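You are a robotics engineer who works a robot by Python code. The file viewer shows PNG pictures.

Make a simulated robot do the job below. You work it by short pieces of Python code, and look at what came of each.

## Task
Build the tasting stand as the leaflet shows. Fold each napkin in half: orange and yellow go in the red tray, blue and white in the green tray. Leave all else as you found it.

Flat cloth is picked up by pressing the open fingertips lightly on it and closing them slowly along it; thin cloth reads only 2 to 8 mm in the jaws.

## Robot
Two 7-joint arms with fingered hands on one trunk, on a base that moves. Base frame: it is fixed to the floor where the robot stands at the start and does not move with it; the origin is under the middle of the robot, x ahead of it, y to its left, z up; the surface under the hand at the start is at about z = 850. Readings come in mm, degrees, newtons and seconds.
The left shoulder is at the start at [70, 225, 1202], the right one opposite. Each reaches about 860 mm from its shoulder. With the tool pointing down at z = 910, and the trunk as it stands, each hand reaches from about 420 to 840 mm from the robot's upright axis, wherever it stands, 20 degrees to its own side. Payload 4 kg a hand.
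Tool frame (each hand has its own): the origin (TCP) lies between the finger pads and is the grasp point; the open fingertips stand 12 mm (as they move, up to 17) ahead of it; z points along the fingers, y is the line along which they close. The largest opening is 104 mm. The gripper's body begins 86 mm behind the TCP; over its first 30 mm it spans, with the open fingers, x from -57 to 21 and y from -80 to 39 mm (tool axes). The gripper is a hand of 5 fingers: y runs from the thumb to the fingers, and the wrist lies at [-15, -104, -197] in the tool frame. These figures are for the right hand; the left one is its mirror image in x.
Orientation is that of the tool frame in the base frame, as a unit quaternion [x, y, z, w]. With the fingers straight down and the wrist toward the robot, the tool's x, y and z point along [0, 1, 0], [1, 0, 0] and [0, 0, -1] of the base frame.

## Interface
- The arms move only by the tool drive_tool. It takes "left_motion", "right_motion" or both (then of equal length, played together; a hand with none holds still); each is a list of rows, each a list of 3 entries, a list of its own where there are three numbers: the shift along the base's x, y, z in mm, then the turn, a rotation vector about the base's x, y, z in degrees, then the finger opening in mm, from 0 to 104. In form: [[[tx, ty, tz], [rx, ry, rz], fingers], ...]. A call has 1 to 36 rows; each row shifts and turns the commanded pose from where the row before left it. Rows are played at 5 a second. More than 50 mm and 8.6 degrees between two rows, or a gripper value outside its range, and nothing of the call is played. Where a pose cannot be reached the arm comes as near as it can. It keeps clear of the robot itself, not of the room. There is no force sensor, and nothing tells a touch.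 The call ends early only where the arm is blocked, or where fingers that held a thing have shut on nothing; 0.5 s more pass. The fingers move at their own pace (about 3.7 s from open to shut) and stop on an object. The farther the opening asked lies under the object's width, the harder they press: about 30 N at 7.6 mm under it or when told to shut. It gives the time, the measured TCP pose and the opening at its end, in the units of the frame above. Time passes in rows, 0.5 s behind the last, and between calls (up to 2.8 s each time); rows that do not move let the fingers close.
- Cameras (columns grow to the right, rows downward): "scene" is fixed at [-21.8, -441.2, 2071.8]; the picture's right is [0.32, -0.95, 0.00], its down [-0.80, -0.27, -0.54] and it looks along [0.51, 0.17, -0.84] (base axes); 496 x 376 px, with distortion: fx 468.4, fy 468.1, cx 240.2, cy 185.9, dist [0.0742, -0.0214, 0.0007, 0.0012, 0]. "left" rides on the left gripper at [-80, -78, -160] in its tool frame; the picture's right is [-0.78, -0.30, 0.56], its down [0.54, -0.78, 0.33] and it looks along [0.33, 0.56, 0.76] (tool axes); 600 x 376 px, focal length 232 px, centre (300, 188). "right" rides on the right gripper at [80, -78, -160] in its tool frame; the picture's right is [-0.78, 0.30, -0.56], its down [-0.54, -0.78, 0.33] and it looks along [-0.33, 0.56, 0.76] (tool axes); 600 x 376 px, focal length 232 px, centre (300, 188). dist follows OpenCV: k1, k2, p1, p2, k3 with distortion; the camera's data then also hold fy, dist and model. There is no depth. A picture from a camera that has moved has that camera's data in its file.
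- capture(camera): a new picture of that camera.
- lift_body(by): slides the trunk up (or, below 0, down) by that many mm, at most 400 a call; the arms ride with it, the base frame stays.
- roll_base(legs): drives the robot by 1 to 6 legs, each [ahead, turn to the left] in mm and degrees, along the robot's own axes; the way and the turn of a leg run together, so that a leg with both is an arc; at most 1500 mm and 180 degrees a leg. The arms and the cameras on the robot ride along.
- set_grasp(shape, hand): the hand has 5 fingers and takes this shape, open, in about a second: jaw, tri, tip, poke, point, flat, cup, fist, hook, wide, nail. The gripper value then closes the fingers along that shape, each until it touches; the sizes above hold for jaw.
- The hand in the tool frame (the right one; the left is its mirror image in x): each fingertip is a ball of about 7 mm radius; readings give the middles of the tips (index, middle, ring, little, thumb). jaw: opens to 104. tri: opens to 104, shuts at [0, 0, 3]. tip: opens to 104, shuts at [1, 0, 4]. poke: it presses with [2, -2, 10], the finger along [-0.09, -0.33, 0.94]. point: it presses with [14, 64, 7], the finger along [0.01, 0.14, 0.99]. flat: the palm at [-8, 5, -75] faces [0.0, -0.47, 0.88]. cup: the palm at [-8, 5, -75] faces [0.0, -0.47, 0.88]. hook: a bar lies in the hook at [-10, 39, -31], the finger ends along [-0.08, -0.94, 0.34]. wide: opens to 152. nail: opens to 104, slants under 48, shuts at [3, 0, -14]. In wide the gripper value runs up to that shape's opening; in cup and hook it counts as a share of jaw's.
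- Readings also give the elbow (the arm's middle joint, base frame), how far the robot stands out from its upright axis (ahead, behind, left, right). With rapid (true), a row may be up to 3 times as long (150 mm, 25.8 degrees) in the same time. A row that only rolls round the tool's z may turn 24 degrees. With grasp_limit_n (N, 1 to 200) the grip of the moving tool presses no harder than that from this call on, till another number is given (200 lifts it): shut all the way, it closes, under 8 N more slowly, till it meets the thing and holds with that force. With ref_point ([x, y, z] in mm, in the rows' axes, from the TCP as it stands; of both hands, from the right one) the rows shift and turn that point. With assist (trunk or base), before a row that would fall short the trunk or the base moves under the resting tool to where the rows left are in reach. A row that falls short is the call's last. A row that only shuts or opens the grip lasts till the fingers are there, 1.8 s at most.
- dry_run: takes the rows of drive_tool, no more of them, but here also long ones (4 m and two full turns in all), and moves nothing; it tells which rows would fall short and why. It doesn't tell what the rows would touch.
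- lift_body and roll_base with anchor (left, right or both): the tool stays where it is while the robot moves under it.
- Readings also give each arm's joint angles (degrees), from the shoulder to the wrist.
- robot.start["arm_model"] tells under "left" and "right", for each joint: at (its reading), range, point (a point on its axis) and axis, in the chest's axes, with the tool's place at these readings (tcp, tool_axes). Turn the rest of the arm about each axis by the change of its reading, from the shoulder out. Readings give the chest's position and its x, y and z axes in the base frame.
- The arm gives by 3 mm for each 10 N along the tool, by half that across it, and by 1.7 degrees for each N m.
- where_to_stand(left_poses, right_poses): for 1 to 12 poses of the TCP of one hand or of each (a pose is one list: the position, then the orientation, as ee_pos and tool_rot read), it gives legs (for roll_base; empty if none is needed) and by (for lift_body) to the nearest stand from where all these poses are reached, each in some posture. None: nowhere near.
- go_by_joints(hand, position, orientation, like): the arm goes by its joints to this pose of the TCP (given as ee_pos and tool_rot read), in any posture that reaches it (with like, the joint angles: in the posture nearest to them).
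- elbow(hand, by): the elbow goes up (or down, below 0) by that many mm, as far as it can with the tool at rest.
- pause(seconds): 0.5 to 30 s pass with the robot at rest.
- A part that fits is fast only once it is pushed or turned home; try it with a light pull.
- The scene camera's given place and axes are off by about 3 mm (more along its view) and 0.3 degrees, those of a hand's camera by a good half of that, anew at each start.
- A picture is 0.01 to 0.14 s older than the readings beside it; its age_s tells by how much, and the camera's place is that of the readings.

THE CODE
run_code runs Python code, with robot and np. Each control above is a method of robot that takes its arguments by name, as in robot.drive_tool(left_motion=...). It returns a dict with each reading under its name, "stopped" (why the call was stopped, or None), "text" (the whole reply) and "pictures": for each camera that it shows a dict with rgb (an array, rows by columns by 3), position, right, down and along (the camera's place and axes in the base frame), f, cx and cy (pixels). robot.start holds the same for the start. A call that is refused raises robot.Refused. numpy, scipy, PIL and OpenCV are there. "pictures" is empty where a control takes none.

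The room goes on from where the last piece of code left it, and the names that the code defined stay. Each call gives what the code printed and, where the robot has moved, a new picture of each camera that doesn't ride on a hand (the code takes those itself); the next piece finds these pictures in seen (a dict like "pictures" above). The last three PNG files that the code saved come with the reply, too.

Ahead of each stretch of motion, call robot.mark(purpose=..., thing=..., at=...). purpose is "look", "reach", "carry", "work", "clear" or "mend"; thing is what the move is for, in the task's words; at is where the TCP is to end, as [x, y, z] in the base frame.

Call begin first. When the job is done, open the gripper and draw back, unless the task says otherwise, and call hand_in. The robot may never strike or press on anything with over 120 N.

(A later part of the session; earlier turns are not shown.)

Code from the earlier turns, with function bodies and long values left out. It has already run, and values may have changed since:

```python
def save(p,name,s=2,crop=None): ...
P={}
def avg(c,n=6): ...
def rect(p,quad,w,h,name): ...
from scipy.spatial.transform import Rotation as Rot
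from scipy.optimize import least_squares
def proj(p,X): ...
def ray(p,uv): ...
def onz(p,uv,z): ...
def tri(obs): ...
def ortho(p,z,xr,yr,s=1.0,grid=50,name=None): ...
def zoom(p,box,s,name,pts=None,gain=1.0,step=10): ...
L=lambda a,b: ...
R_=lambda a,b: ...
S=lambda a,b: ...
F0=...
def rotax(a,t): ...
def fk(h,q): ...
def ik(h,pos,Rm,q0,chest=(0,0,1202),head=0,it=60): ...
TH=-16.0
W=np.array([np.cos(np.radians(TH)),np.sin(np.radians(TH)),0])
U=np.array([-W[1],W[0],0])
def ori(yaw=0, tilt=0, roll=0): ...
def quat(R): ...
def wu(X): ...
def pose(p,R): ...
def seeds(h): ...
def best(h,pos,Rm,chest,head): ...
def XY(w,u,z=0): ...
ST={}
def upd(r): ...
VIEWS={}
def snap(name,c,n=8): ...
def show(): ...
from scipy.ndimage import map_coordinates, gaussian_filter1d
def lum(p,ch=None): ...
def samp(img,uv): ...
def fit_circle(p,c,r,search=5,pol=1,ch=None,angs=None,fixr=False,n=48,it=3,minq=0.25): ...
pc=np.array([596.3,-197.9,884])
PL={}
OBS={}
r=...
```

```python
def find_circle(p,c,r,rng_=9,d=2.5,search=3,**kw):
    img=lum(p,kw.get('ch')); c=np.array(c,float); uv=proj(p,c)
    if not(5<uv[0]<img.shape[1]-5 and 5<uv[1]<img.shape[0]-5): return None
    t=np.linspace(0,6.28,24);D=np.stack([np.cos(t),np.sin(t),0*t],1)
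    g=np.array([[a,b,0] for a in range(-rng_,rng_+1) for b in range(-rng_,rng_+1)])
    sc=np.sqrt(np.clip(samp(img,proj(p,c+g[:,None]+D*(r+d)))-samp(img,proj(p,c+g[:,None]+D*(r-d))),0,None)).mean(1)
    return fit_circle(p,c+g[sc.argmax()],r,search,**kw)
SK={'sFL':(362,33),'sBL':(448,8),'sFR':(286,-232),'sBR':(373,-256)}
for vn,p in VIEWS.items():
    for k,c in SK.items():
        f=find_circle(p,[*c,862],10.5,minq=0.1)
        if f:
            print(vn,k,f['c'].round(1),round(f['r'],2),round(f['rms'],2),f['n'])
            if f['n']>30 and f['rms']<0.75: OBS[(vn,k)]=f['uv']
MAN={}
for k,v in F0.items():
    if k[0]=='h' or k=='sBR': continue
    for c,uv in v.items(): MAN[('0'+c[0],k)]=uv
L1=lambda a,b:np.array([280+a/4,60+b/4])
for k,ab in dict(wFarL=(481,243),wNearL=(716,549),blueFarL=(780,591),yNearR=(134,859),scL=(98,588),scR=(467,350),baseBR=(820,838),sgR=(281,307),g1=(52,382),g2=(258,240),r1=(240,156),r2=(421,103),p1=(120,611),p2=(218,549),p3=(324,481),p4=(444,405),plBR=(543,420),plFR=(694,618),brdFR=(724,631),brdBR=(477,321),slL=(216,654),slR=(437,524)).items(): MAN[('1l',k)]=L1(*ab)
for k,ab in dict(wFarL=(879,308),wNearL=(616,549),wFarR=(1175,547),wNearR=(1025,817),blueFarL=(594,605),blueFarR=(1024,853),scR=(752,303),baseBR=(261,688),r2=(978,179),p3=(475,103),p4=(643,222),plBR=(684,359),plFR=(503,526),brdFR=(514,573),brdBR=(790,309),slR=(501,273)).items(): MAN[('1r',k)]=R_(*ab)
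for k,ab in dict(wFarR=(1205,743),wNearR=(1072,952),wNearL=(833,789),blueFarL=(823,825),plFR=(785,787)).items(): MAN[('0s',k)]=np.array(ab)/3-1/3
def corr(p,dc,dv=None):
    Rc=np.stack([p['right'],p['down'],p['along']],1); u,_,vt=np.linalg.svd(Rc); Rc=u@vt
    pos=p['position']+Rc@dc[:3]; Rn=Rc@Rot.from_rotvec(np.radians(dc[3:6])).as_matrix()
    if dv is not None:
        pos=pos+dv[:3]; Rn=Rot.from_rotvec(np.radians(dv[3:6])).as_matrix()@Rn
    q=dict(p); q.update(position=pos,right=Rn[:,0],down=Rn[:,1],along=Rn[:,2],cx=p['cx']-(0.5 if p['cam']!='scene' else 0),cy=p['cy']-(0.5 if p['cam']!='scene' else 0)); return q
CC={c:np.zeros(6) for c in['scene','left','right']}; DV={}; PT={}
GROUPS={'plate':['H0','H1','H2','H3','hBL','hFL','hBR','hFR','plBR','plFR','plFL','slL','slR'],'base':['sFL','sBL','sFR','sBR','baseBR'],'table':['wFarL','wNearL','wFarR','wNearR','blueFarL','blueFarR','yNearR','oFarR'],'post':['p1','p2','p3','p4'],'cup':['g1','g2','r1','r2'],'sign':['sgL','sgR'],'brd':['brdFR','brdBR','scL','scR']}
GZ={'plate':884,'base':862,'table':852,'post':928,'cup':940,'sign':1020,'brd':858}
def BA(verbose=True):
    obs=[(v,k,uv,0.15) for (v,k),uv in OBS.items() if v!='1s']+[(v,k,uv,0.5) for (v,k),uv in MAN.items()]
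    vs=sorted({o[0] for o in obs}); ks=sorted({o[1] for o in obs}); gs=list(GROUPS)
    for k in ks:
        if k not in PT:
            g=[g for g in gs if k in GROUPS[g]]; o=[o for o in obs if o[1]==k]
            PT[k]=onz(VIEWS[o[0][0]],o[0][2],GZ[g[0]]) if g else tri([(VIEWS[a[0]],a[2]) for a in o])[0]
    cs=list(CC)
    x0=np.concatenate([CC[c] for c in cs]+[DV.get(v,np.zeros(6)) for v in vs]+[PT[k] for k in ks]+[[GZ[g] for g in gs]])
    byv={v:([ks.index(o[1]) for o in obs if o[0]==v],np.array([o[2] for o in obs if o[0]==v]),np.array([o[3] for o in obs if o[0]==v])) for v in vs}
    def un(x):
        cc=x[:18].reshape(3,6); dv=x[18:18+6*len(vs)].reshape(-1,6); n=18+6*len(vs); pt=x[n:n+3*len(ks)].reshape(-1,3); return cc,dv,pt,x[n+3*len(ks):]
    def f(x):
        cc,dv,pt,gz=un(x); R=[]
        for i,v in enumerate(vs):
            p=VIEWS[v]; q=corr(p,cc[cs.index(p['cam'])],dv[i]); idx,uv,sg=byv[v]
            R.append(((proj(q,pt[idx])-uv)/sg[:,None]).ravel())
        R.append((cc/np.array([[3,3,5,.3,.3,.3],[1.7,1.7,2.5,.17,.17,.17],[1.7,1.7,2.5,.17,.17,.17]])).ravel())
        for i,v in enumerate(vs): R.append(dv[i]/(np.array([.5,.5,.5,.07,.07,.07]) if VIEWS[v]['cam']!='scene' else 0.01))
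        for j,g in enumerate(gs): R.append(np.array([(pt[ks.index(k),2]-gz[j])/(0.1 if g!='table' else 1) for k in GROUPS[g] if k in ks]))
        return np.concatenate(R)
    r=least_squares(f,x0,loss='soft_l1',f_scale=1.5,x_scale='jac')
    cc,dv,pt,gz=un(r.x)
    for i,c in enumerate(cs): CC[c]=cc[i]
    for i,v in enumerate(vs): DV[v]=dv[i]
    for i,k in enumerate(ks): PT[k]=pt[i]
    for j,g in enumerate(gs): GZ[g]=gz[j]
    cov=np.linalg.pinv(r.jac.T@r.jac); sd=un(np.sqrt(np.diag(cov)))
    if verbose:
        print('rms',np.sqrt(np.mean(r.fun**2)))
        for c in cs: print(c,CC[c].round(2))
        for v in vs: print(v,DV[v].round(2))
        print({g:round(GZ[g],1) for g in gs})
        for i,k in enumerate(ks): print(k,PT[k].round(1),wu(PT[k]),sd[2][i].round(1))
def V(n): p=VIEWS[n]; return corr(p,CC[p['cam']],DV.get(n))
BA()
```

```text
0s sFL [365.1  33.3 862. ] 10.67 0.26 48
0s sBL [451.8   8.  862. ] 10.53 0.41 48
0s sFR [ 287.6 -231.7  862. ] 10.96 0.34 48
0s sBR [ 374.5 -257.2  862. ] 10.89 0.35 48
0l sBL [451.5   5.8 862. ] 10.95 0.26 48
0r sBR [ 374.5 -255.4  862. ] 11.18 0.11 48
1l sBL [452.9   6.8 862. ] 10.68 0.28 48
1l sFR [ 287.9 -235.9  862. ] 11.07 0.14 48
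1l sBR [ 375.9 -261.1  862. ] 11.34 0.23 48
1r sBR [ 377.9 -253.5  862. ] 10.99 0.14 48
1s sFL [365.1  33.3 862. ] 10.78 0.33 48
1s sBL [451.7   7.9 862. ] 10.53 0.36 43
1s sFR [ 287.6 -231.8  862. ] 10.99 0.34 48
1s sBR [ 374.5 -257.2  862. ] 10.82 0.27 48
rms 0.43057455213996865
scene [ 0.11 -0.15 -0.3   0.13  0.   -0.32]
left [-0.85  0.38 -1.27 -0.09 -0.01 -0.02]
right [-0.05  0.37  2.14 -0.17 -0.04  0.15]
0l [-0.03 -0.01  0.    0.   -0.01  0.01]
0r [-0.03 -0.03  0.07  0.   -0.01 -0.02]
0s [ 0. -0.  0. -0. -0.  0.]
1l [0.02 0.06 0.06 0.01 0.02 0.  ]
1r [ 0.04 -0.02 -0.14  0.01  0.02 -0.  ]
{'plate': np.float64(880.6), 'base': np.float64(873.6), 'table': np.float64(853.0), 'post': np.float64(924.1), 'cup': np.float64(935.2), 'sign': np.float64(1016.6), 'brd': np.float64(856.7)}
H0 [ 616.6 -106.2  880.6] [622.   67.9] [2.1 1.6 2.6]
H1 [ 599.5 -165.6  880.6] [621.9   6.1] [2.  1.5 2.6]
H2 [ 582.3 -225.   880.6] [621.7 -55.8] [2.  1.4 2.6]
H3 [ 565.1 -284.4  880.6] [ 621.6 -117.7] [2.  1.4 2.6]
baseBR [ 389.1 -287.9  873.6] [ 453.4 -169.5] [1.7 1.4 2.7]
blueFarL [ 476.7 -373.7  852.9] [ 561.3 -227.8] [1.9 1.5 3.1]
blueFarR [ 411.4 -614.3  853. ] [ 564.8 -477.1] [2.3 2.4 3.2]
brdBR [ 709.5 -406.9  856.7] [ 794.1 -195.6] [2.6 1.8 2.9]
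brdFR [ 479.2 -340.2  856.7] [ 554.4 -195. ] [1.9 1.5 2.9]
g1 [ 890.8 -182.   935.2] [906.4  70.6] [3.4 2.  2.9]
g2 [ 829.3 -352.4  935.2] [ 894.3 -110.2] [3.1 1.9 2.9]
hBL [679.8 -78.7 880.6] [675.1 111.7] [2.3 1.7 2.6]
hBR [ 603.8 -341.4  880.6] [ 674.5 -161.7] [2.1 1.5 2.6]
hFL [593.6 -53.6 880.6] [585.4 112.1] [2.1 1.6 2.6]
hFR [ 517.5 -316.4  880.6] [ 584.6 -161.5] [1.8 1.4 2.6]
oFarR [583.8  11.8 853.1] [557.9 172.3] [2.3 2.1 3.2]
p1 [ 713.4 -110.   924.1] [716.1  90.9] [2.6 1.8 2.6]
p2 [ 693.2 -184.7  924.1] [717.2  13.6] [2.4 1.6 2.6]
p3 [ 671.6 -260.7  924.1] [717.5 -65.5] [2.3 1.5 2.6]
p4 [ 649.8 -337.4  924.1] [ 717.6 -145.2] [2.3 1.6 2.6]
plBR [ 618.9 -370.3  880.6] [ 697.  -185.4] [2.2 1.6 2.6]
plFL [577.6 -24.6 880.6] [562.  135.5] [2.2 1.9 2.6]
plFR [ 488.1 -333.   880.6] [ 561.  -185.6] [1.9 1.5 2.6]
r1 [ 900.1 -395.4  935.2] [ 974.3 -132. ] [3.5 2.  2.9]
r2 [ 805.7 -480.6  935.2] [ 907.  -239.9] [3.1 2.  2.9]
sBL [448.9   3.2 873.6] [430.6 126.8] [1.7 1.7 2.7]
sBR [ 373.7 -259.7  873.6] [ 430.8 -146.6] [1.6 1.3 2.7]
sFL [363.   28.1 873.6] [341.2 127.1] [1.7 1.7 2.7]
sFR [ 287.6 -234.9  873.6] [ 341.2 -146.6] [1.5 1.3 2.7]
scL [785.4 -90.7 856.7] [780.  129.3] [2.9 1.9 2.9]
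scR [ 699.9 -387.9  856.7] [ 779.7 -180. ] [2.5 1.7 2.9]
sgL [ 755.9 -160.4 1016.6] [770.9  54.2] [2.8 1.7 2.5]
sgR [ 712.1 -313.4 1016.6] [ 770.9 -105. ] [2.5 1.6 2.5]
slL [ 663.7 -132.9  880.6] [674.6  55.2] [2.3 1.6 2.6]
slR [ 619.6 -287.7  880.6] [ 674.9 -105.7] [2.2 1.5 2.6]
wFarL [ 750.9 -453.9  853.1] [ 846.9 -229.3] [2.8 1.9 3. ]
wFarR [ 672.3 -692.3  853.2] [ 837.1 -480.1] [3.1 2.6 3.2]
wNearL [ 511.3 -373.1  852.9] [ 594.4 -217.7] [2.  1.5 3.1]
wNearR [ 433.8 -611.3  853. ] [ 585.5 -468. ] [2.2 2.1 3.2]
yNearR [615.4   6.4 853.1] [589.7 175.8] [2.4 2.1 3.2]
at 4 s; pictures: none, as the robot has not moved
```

```python
from scipy.spatial.transform import Slerp
def cur(h): return np.array(ST[h+'_ee_pos'],float), Rot.from_quat(ST[h+'_tool_rot']).as_matrix()
CMD={}; GR={'left':104.,'right':104.}
def sync(*hs):
    for h in hs or ('left','right'): CMD[h]=cur(h)
sync()
def dense(h,wps,rad=40):
    # wps: list of (pos,R or None,grip or None); returns dense samples with rounded corners
    p,R=CMD[h]; g=GR[h]; Ps=[p];Rs=[R];Gs=[g]
    for w in wps:
        Ps.append(np.array(w[0],float) if w[0] is not None else Ps[-1]); Rs.append(w[1] if len(w)>1 and w[1] is not None else Rs[-1]); Gs.append(w[2] if len(w)>2 and w[2] is not None else Gs[-1])
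    Ps=np.array(Ps); n=len(Ps)-1
    t=np.linspace(0,n,n*200+1); X=np.stack([np.interp(t,np.arange(n+1),Ps[:,k]) for k in range(3)],1)
    for i in range(1,n):
        a=np.linalg.norm(Ps[i]-Ps[i-1]);b=np.linalg.norm(Ps[i+1]-Ps[i])
        if a<1e-6 or b<1e-6 or rad<=0: continue
        r=min(rad,a*0.5,b*0.5); t0=i-r/a;t1=i+r/b; m=(t>t0)&(t<t1)
        s=np.where(t[m]<i,0.5*(t[m]-t0)/(i-t0),0.5+0.5*(t[m]-i)/(t1-i))[:,None]
        A=Ps[i]+(Ps[i-1]-Ps[i])*r/a;B=Ps[i]+(Ps[i+1]-Ps[i])*r/b
        X[m]=(1-s)**2*A+2*s*(1-s)*Ps[i]+s*s*B
    RR=Slerp(np.arange(n+1),Rot.from_matrix(np.array(Rs)))(t); G=np.interp(t,np.arange(n+1),Gs)
    return t,X,RR,G
def plan(h,wps,v=36,wv=6.5,rad=40,n=None,gv=7):
    t,X,RR,G=dense(h,wps,rad)
    vv=np.array(v if np.ndim(v) else [v]*len(wps),float)[np.minimum(t[:-1].astype(int),len(wps)-1)]
    dt=np.maximum.reduce([np.linalg.norm(np.diff(X,axis=0),axis=1)/vv,np.degrees((RR[1:]*RR[:-1].inv()).magnitude())/wv,np.abs(np.diff(G))/gv])+1e-9
    T=np.r_[0,np.cumsum(dt)]
    N=n or max(1,int(np.ceil(T[-1]+(1.0 if T[-1]>2 else 0))))
    w=np.ones(N)
    if N>=4: w[0]=w[-1]=0.5
    s=np.r_[0,np.cumsum(w)]/w.sum()*T[-1]
    idx=np.clip(np.searchsorted(T,s),0,len(T)-1); idx[0]=0; idx[-1]=len(T)-1
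    rows=[[ (X[b]-X[a]).round(3).tolist(), np.degrees((RR[b]*RR[a].inv()).as_rotvec()).round(4).tolist(), float(np.clip(round(G[b],1),0,152))] for a,b in zip(idx[:-1],idx[1:])]
    return rows,(X[-1],RR[-1].as_matrix()),G[-1]
def play(rows,dry=False,**kw):
    N=len(next(iter(rows.values())))
    for i in range(0,N,36):
        a={h+'_motion':r[i:i+36] for h,r in rows.items()}
        if dry: r=robot.dry_run(**a); print(r['text']); return r
        r=upd(robot.drive_tool(**a,**kw))
        for h,rr in a.items():
            h=h[:-7]; p,R=CMD[h]
            for x in rr: p=p+x[0]; R=Rot.from_rotvec(np.radians(x[1])).as_matrix()@R
            CMD[h]=(p,R); GR[h]=rr[-1][2]
        if r.get('stopped'): print(r['text']); break
    for h in rows: rep(h)
    return r
def rep(h):
    p,R=cur(h); print(h,'wuz',wu(p),p[2],'err',(p-CMD[h][0]).round(1),np.degrees(Rot.from_matrix(R@CMD[h][1].T).as_rotvec()).round(2),'grip',ST[h+'_gripper_width'],'q',np.round(ST[h+'_joint angles']).tolist())
def go(left=None,right=None,dry=False,v=36,wv=6.5,rad=40,hold=0,gv=7,**kw):
    d={h:w for h,w in(('left',left),('right',right)) if w}
    vs={h:(v[h] if isinstance(v,dict) else v) for h in d}
    n=max(len(plan(h,w,vs[h],wv,rad,gv=gv)[0]) for h,w in d.items())
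    rows={h:plan(h,w,vs[h],wv,rad,n,gv=gv)[0] for h,w in d.items()}
    for h in rows: rows[h]+=[[[0,0,0],[0,0,0],rows[h][-1][2]]]*hold
    return play(rows,dry,**kw)
def xyz(p): return [float(round(x,1)) for x in p]
Rt=ori(TH)
lw=[(XY(600,110,1130),Rt,70),(XY(712,91,985),Rt,40)]; rw=[(XY(620,-230,1090),Rt,70),(XY(714,-148,985),Rt,40)]
r=go(lw,rw,dry=True,rad=120)
```

```text
every row is in reach
left fingertips at the last pose, as now bent (base frame): [[764.0, -130.0, 982.0], [770.0, -114.0, 981.0], [775.0, -98.0, 985.0], [776.0, -83.0, 1004.0], [653.0, -92.0, 983.0]]
right fingertips at the last pose, as now bent (base frame): [[703.0, -349.0, 982.0], [699.0, -366.0, 981.0], [695.0, -382.0, 985.0], [689.0, -396.0, 1004.0], [589.0, -323.0, 983.0]]
at 4 s; pictures: scene
```

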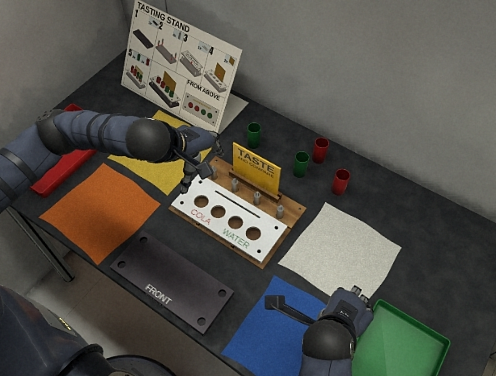

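```python
robot.mark(purpose='reach',thing='post',at=xyz(XY(717,-147,905)))
upd(robot.set_grasp(shape='tri',hand='right')); upd(robot.set_grasp(shape='tri',hand='left'))
print(ST['right_fingertips'],ST['left_fingertips'],ST['right_gripper_width'])
r=go(lw,rw,rad=120)
print(ST['right_fingertips'],ST['left_fingertips'])
save(snap('2l','left'),'l.png',2.5);save(snap('2r','right'),'r.png',2.5);zoom(snap('2s','scene'),(130,60,360,290),5,'s.png',gain=1.3)
```

```text
[[7.7, 58.6, 3.8], [-9.5, 59.5, 3.2], [-25.7, -6.8, -56.1], [-37.1, -7.5, -61.9], [0.7, -60.3, 1.7]] [[-7.9, 57.8, 2.7], [9.4, 58.6, 4.6], [25.4, -6.7, -53.1], [35.8, -8.6, -55.4], [0.0, -59.3, 1.5]] 102.2
left wuz [712.   92.1] 984.7 err [ 0.3  1.1 -0.3] [ 0.09  0.07 -0.1 ] grip 37.6 q [71.0, 18.0, -80.0, 63.0, 43.0, -61.0, 53.0]
right wuz [ 714.6 -147.3] 985.3 err [0.8 0.5 0.3] [-0.16  0.02  0.15] grip 38.2 q [55.0, 18.0, -47.0, 66.0, 27.0, -68.0, 34.0]
[[7.5, 27.0, 3.6], [-7.5, 25.9, 3.8], [-25.7, -6.8, -56.1], [-35.6, -7.6, -61.9], [-1.4, -26.0, 3.4]] [[-7.9, 25.2, 4.3], [8.9, 25.2, 3.5], [24.7, -7.2, -56.7], [36.3, -8.0, -61.8], [0.0, -25.9, 3.0]]
at 9 s; pictures: scene, l.png, r.png, s.png
```

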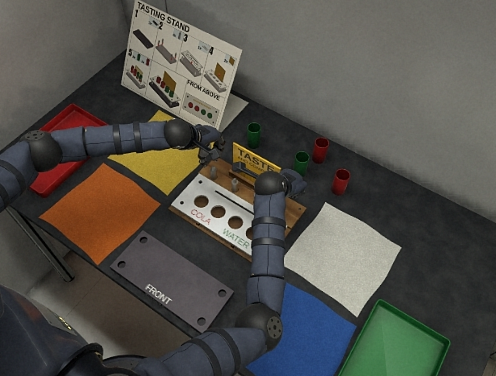

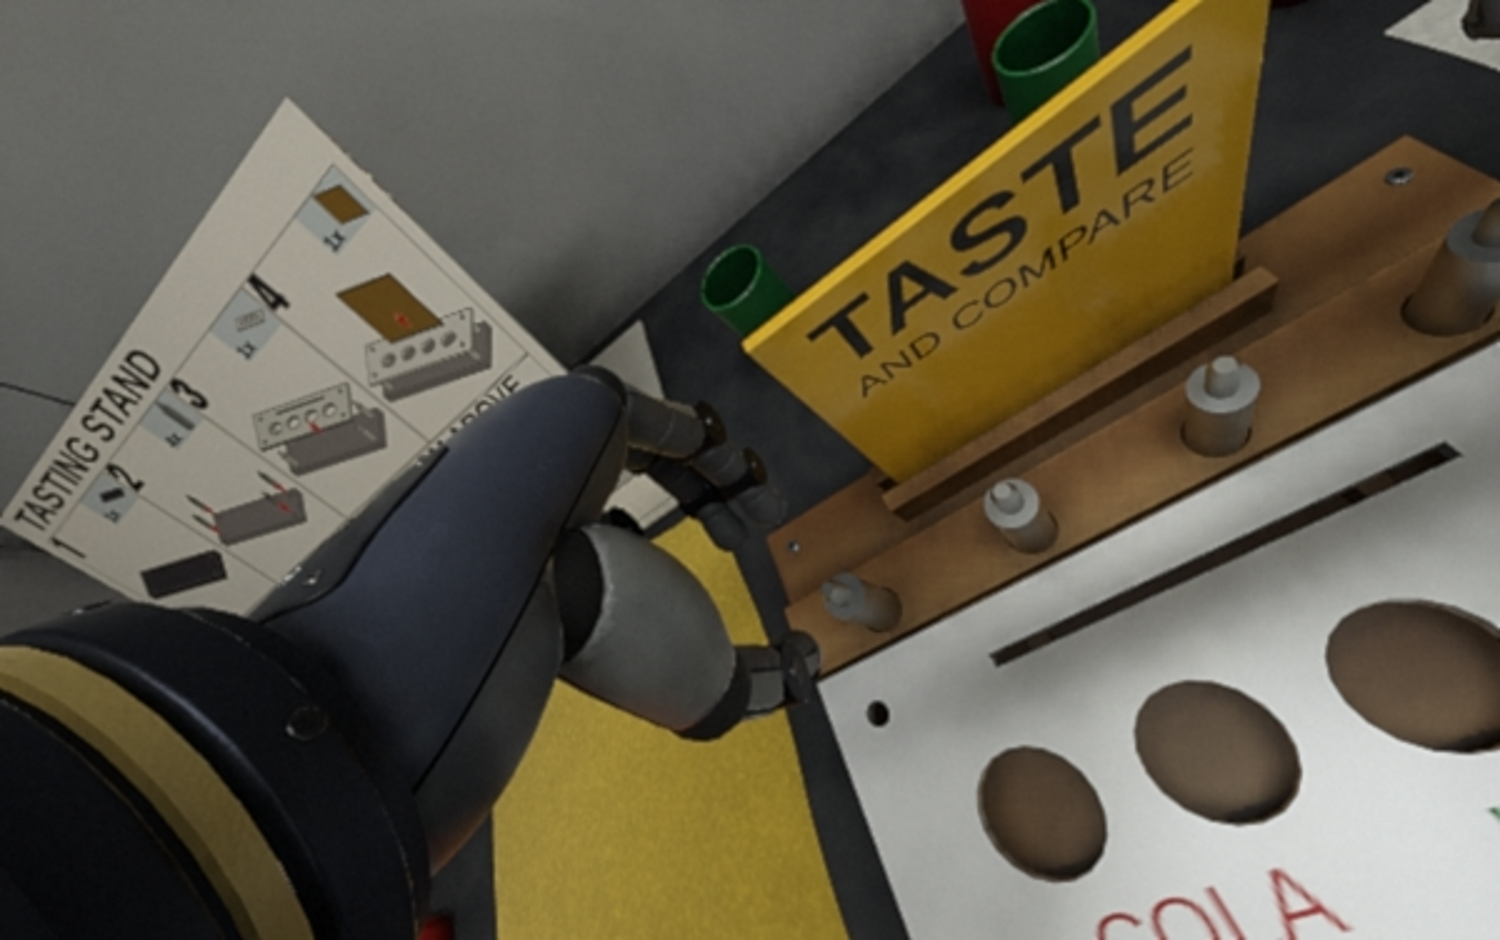

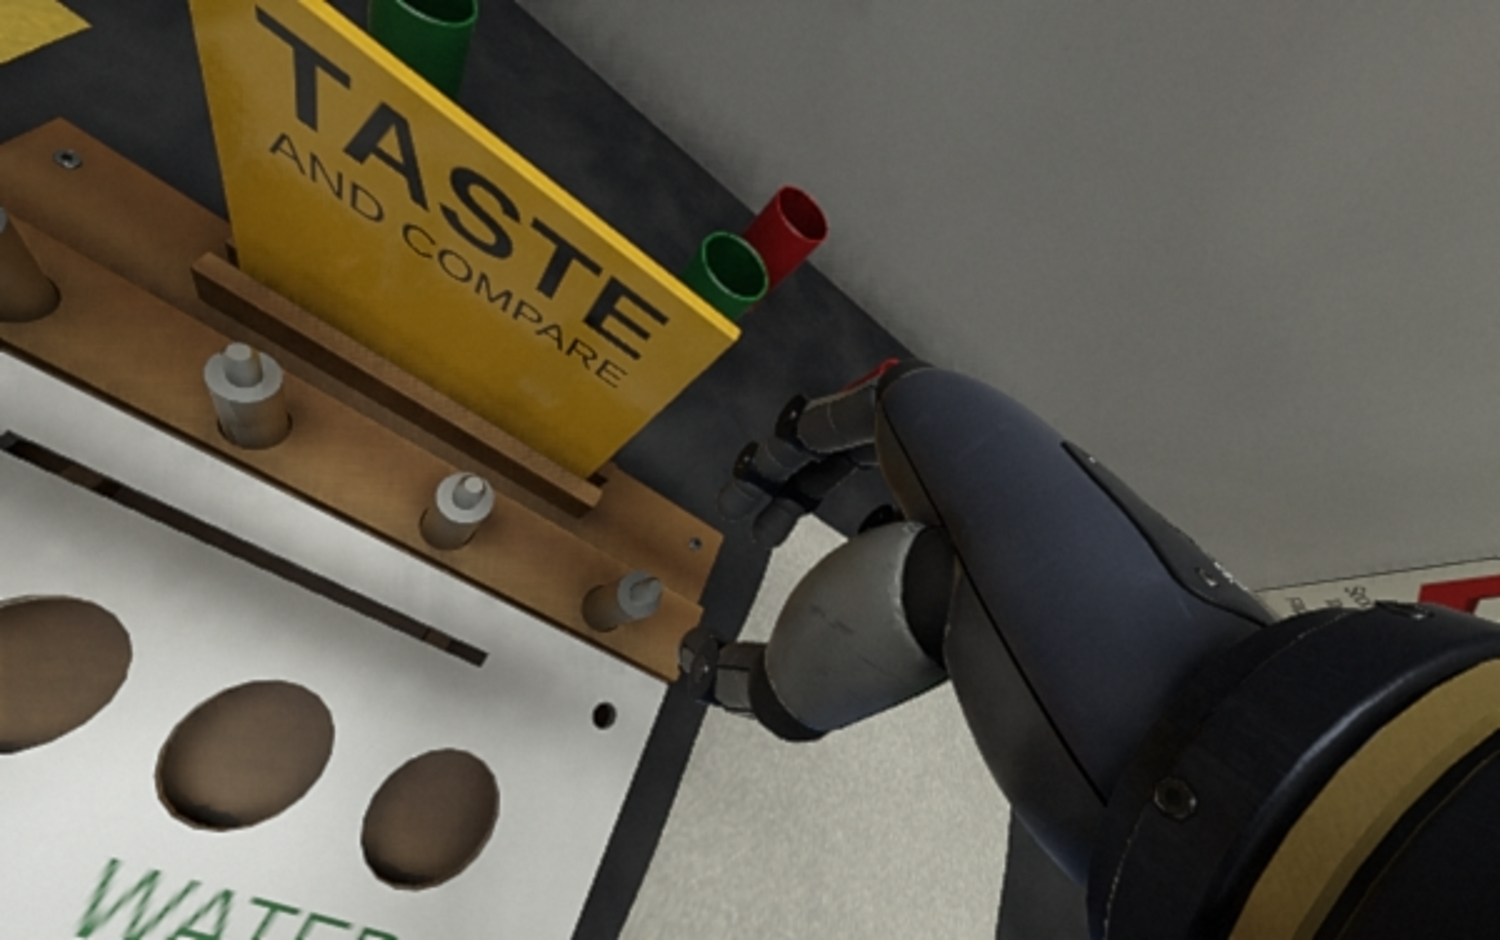

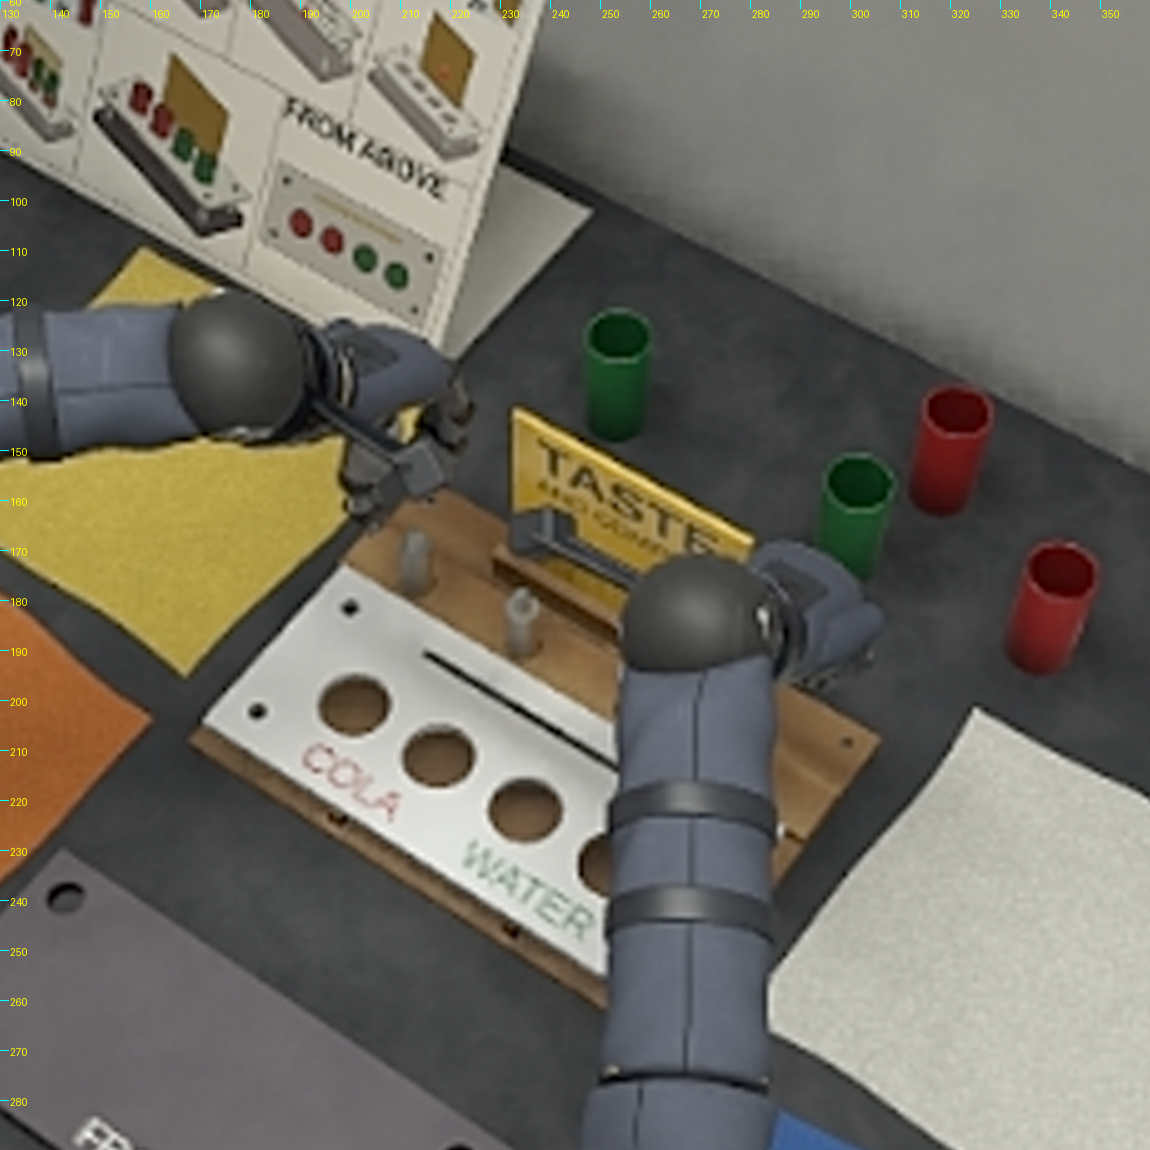

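```python
def add_holes(vn,keys,verbose=True,rng_=3):
    for k in keys:
        r={'H':21.4,'h':5,'s':11}[k[0]]
        q=V(vn); f=find_circle(q,PT[k],r,rng_=rng_,minq=0.1)
        if f:
            if verbose: print(vn,k,(f['c']-PT[k]).round(1),round(f['r'],2),round(f['rms'],2),f['n'])
            if f['n']>36 and f['rms']<0.6: OBS[(vn,k)]=f['uv']
for vn in['2l','2r']: add_holes(vn,list(PL))
def tipsw(p): return p['tcp']+p['tips']@Rot.from_quat(p['q']).as_matrix().T
q=V('2l');zoom(q,(260,120,600,300),4,'a.png',gain=1.6,pts=proj(q,np.vstack([tipsw(q)]+[PT[k] for k in GROUPS['post']])))
q=V('2r');zoom(q,(0,120,340,300),4,'b.png',gain=1.6,pts=proj(q,np.vstack([tipsw(q)]+[PT[k] for k in GROUPS['post']])))
```

```text
2l H0 [0.8 0.5 0. ] 21.76 0.11 48
2l H1 [0.7 0.5 0. ] 21.76 0.1 48
2l H2 [0.7 0.5 0. ] 21.76 0.19 33
2l hBL [0.6 0.5 0. ] 5.18 0.08 48
2r H1 [1.1 0.6 0. ] 21.92 0.12 26
2r H2 [0.9 0.5 0. ] 21.92 0.12 48
2r H3 [0.8 0.3 0. ] 21.9 0.11 48
2r hBR [0.7 0.  0. ] 5.3 0.08 48
at 9 s; pictures: a.png, b.png
```

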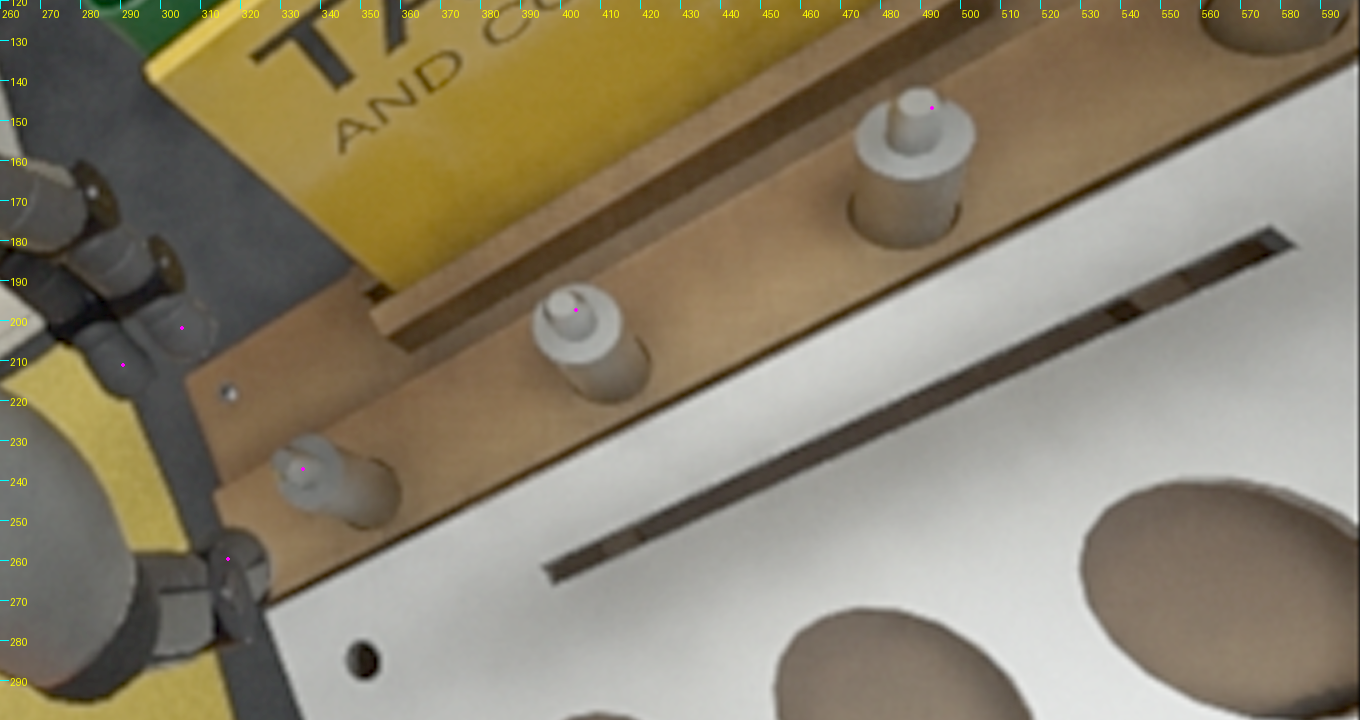

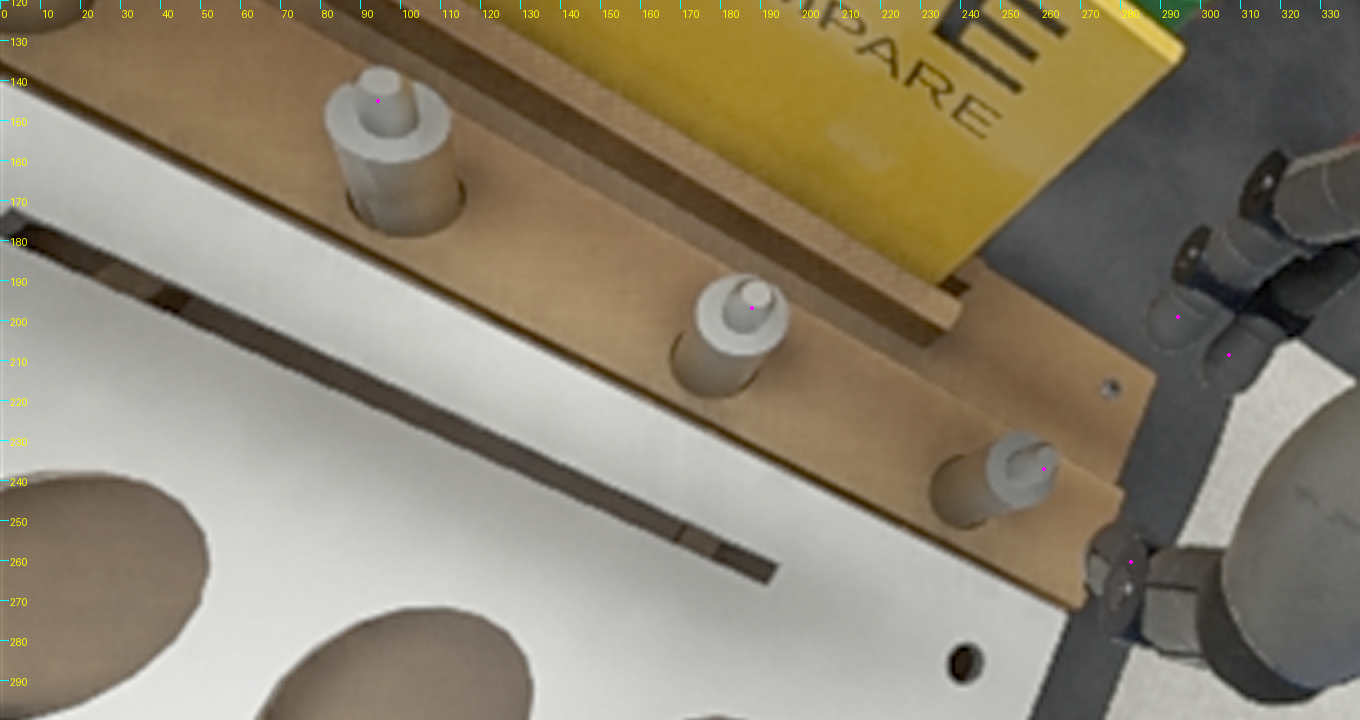

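```python
L2=lambda a,b:np.array([260+a/4,120+b/4]);R2=lambda a,b:np.array([a/4,120+b/4])
for key in list(MAN):
    if key[1] in GROUPS['post']: del MAN[key]
for k,ab in dict(p2=(564,303),p3=(918,100),q2=(578,323),q3=(915,137),o2=(610,365),o3=(904,210),p1=(289,461),q1=(311,471),o1=(368,494),slLb=(541,566),slLf=(553,585),slRb=(1270,225),slRf=(1298,245),scL=(228,392),plBL=(265,608)).items(): MAN[('2l',k)]=L2(*ab)
for k,ab in dict(p2=(379,80),p3=(757,294),p4=(1043,455),q2=(388,120),q3=(742,314),q4=(1022,469),o2=(406,197),o3=(714,358),o4=(964,492),slLb=(14,207),slRb=(779,566),slRf=(768,585),scR=(1110,388),plBR=(1069,611),brdBR=(1157,377),hdBR=(1124,492),hdFR=(1086,607)).items(): MAN[('2r',k)]=R2(*ab)
for k,ab in dict(g2=(734,267),r1=(803,214)).items(): MAN[('2r',k)]=np.array(ab)/2.5-0.3
for k,ab in dict(g1=(731,277),g2=(1045,40),scR=(1399,176)).items(): MAN[('2l',k)]=np.array(ab)/2.5-0.3
GROUPS['plate']+=['slLb','slLf','slRb','slRf','plBL']; GROUPS['sh']=['q1','q2','q3','q4'];GZ['sh']=913;GROUPS['hd']=['o1','o2','o3','o4','hdBR','hdFR'];GZ['hd']=875
BA()
for vn,k in[('2l','q2'),('2l','q3'),('2r','q2'),('2r','q3'),('2r','q4')]:
    f=fit_circle(V(vn),PT[k],10,2,pol=-1); print(vn,k,f['c'].round(1),f['r'],f['rms'],f['n'])
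```

```text
rms 0.41634023021244887
scene [ 0.79  0.13 -1.39  0.18 -0.02 -0.31]
left [-0.89 -0.05 -1.2  -0.07 -0.08 -0.01]
right [-0.08  0.41  2.97 -0.12 -0.06  0.18]
0l [ 0.07  0.08  0.07  0.01 -0.01  0.01]
0r [ 0.05 -0.01  0.21  0.   -0.04 -0.03]
0s [-0. -0.  0. -0. -0.  0.]
1l [-0.01  0.04  0.01  0.02  0.03 -0.  ]
1r [ 0.06  0.   -0.05  0.02  0.01 -0.01]
2l [-0.07 -0.06  0.   -0.01 -0.02  0.01]
2r [-0.1  -0.03 -0.26  0.01  0.03  0.02]
{'plate': np.float64(880.1), 'base': np.float64(872.9), 'table': np.float64(852.5), 'post': np.float64(925.6), 'cup': np.float64(935.1), 'sign': np.float64(1016.4), 'brd': np.float64(856.9), 'sh': np.float64(909.5), 'hd': np.float64(868.7)}
H0 [ 618.  -105.8  880.1] [623.2  68.7] [1.4 1.3 1.8]
H1 [ 600.7 -165.3  880.1] [623.    6.7] [1.3 1.2 1.8]
H2 [ 583.5 -224.8  880. ] [622.8 -55.3] [1.3 1.2 1.8]
H3 [ 566.2 -284.4  880. ] [ 622.7 -117.3] [1.3 1.2 1.8]
baseBR [ 390.  -287.8  872.9] [ 454.2 -169.2] [1.3 1.2 1.9]
blueFarL [ 477.7 -373.7  852.3] [ 562.2 -227.6] [1.4 1.3 2.4]
blueFarR [ 412.3 -614.3  852.5] [ 565.7 -476.9] [1.9 1.9 2.5]
brdBR [ 710.1 -406.6  856.9] [ 794.6 -195.1] [1.5 1.3 2. ]
brdFR [ 480.  -340.2  856.9] [ 555.1 -194.7] [1.4 1.3 2. ]
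g1 [ 892.7 -181.4  935.1] [908.1  71.7] [2.1 1.5 2.1]
g2 [ 829.6 -352.   935.1] [ 894.4 -109.7] [1.8 1.4 2.1]
hBL [681.2 -78.2 880.1] [676.4 112.6] [1.4 1.3 1.8]
hBR [ 604.9 -341.4  880.1] [ 675.5 -161.4] [1.3 1.2 1.8]
hFL [594.8 -53.1 880. ] [586.4 112.9] [1.4 1.3 1.8]
hFR [ 518.5 -316.3  880.1] [ 585.6 -161.2] [1.3 1.2 1.8]
hdBR [ 662.1 -390.9  868.7] [ 744.2 -193.3] [1.6 1.7 2.5]
hdFR [ 624.6 -381.8  868.7] [ 705.7 -194.8] [1.5 1.7 2.5]
o1 [ 718.3 -107.9  868.7] [720.2  94.3] [1.7 1.5 2.5]
o2 [ 696.1 -184.4  868.7] [720.   14.6] [1.5 1.3 2.5]
o3 [ 674.3 -260.1  868.7] [719.9 -64.2] [1.4 1.3 2.5]
o4 [ 652.1 -336.5  868.7] [ 719.6 -143.7] [1.5 1.5 2.5]
oFarR [585.1  12.5 852.5] [559.  173.3] [1.8 1.8 2.5]
p1 [ 717.6 -108.9  925.6] [719.8  93.1] [1.6 1.4 2.2]
p2 [ 696.6 -184.2  925.6] [720.4  15. ] [1.5 1.3 2.2]
p3 [ 674.8 -260.7  925.6] [720.5 -64.6] [1.4 1.3 2.2]
p4 [ 652.8 -335.6  925.6] [ 720.  -142.6] [1.4 1.4 2.2]
plBL [711.1 -63.1 880.1] [700.9 135.4] [1.6 1.5 1.8]
plBR [ 620.7 -370.5  880. ] [ 698.8 -185. ] [1.4 1.2 1.8]
plFL [578.8 -24.1 880.1] [563.  136.4] [1.6 1.6 1.8]
plFR [ 489.1 -333.   880.1] [ 561.9 -185.3] [1.4 1.3 1.8]
q1 [ 718.5 -108.   909.5] [720.5  94.2] [1.6 1.4 2.2]
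q2 [ 696.4 -184.3  909.5] [720.2  14.8] [1.5 1.3 2.2]
q3 [ 674.4 -260.4  909.5] [720.1 -64.4] [1.4 1.3 2.2]
q4 [ 652.3 -337.1  909.5] [ 719.9 -144.3] [1.4 1.4 2.2]
r1 [ 902.4 -395.9  935.1] [ 976.5 -131.9] [2.1 1.5 2.1]
r2 [ 806.8 -480.8  935.1] [ 908.1 -239.7] [2.  1.5 2.1]
sBL [449.9   3.8 872.9] [431.4 127.7] [1.4 1.4 1.9]
sBR [ 374.6 -259.6  872.9] [ 431.7 -146.3] [1.3 1.2 1.9]
sFL [364.   28.7 872.9] [341.9 127.9] [1.5 1.5 1.9]
sFR [ 288.3 -234.8  872.9] [ 341.9 -146.2] [1.3 1.2 1.9]
scL [786.6 -90.4 856.9] [781.1 129.9] [1.7 1.5 2. ]
scR [ 700.6 -387.8  856.9] [ 780.3 -179.7] [1.4 1.3 2. ]
sgL [ 757.4 -160.3 1016.4] [772.3  54.7] [2.  1.4 2. ]
sgR [ 713.3 -313.5 1016.4] [ 772.  -104.7] [1.7 1.3 2. ]
slL [ 665.1 -132.5  880.1] [675.9  55.9] [1.5 1.4 1.8]
slLb [ 668.4 -133.1  880.1] [679.2  56.3] [1.4 1.3 1.8]
slLf [ 662.9 -131.6  880.1] [673.5  56.2] [1.5 1.4 1.8]
slR [ 620.9 -287.6  880.1] [ 676.1 -105.3] [1.4 1.3 1.8]
slRb [ 623.1 -288.3  880.1] [ 678.4 -105.4] [1.3 1.2 1.8]
slRf [ 617.9 -287.   880.1] [ 673.1 -105.6] [1.3 1.2 1.8]
wFarL [ 752.3 -454.   852.5] [ 848.3 -229. ] [1.8 1.5 2.3]
wFarR [ 673.5 -692.6  852.6] [ 838.4 -480.2] [2.3 1.9 2.5]
wNearL [ 512.4 -373.1  852.3] [ 595.4 -217.4] [1.5 1.3 2.4]
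wNearR [ 434.7 -611.5  852.4] [ 586.4 -468. ] [1.8 1.6 2.5]
yNearR [616.7   7.1 852.5] [590.9 176.8] [1.8 1.7 2.5]
2l q2 [ 696.9 -183.8  909.5] 10.064377566776892 0.31031636226367226 48
2l q3 [ 674.8 -260.4  909.5] 10.141662052541536 0.39354818190373586 47
2r q2 [ 696.9 -184.2  909.5] 10.118452807077963 0.4879284549552634 48
2r q3 [ 674.6 -260.7  909.5] 10.033130670626576 0.3850542847335983 48
2r q4 [ 652.1 -336.8  909.5] 9.743842211633813 0.5776795804732283 36
at 9 s; pictures: none, as the robot has not moved
```

```python
def onplane(p,uv,X0,n):
    d=ray(p,uv); return p['position']+d*((X0-p['position'])@n)/(d@n)
q=V('2r');Rq=Rot.from_quat(q['q']).as_matrix()
for nm,uv in[('PIP',R2(1268,180)),('DIP',R2(1193,252)),('MCP',np.array([905,372])/2.5)]:
    print(nm,(Rq.T@(onplane(q,uv,q['tcp']+Rq[:,0]*15,Rq[:,0])-q['tcp'])).round(0))
sync()
robot.mark(purpose='reach',thing='post',at=xyz(XY(720,-144.2,902.5)))
r=go([(XY(720.3,94.1,945),Rt,40),(XY(720.3,94.1,902.5),Rt,38)],[(XY(720,-144.2,945),Rt,40),(XY(720,-144.2,902.5),Rt,38)],v=[22,14],rad=15)
def grip(left=None,right=None,n=1,**kw):
    rows={h:[[[0,0,0],[0,0,0],g]]*n for h,g in(('left',left),('right',right)) if g is not None}
    r=play(rows,**kw)
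    for h in rows: print(h,ST[h+'_fingertips'])
    return r
snap('3l','left');snap('3r','right')
q=V('3l');zoom(q,(240,130,400,290),5,'a.png',gain=1.6,pts=proj(q,np.vstack([tipsw(q),PT['p1'],PT['q1']])))
q=V('3r');zoom(q,(200,130,360,290),5,'b.png',gain=1.6,pts=proj(q,np.vstack([tipsw(q),PT['p4'],PT['q4']])))
```

```text
PIP [ 15.  43. -31.]
DIP [15. 35. -8.]
MCP [ 15.  29. -81.]
left wuz [720.8  93.6] 902.2 err [ 0.4 -0.6 -0.3] [ 0.   0.  -0.1] grip 37.4 q [65.0, 12.0, -80.0, 50.0, 40.0, -50.0, 51.0]
right wuz [ 719.9 -144.3] 902.1 err [-0.2 -0.  -0.4] [ 0.02  0.16 -0.42] grip 38.1 q [52.0, 13.0, -48.0, 54.0, 24.0, -56.0, 33.0]
at 11 s; pictures: scene, a.png, b.png
```

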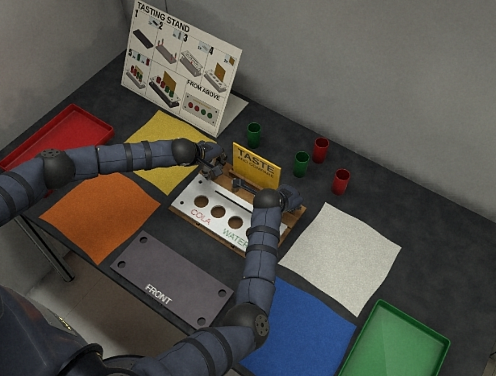

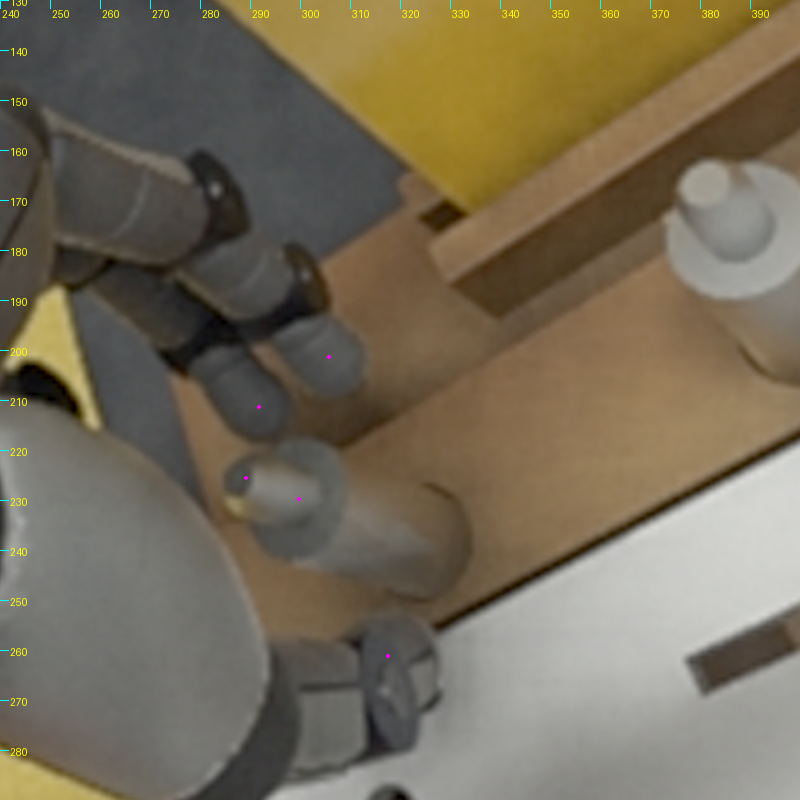

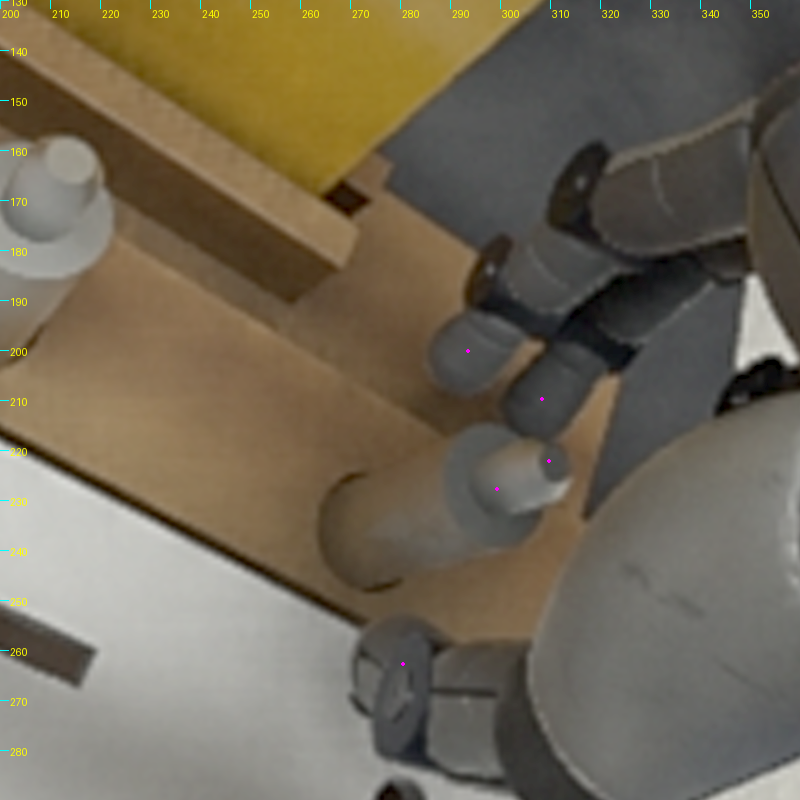

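```python
r=grip(0,0,grasp_limit_n=15)
snap('4l','left');snap('4r','right')
q=V('4l');zoom(q,(240,130,400,290),5,'a.png',gain=1.6,pts=proj(q,np.vstack([tipsw(q),PT['p1'],PT['q1']])))
q=V('4r');zoom(q,(200,130,360,290),5,'b.png',gain=1.6,pts=proj(q,np.vstack([tipsw(q),PT['p4'],PT['q4']])))
```

```text
left wuz [721.1  94. ] 902.3 err [ 0.8 -0.3 -0.2] [ 0.    0.   -0.01] grip 11.7 q [65.0, 12.0, -80.0, 50.0, 40.0, -50.0, 51.0]
right wuz [ 719.6 -144.8] 901.6 err [-0.6 -0.4 -0.9] [ 0.    0.   -0.42] grip 12.6 q [52.0, 13.0, -48.0, 54.0, 24.0, -56.0, 33.0]
left [[-9.3, 11.1, 4.3], [9.8, 14.1, 3.9], [24.8, -6.8, -60.6], [36.0, -7.3, -66.5], [0.0, -14.2, 2.5]]
right [[8.9, 11.9, 4.1], [-9.2, 12.4, 2.5], [-25.0, -7.3, -60.1], [-35.5, -7.2, -66.6], [0.1, -14.0, 2.7]]
at 12 s; pictures: scene, a.png, b.png
```

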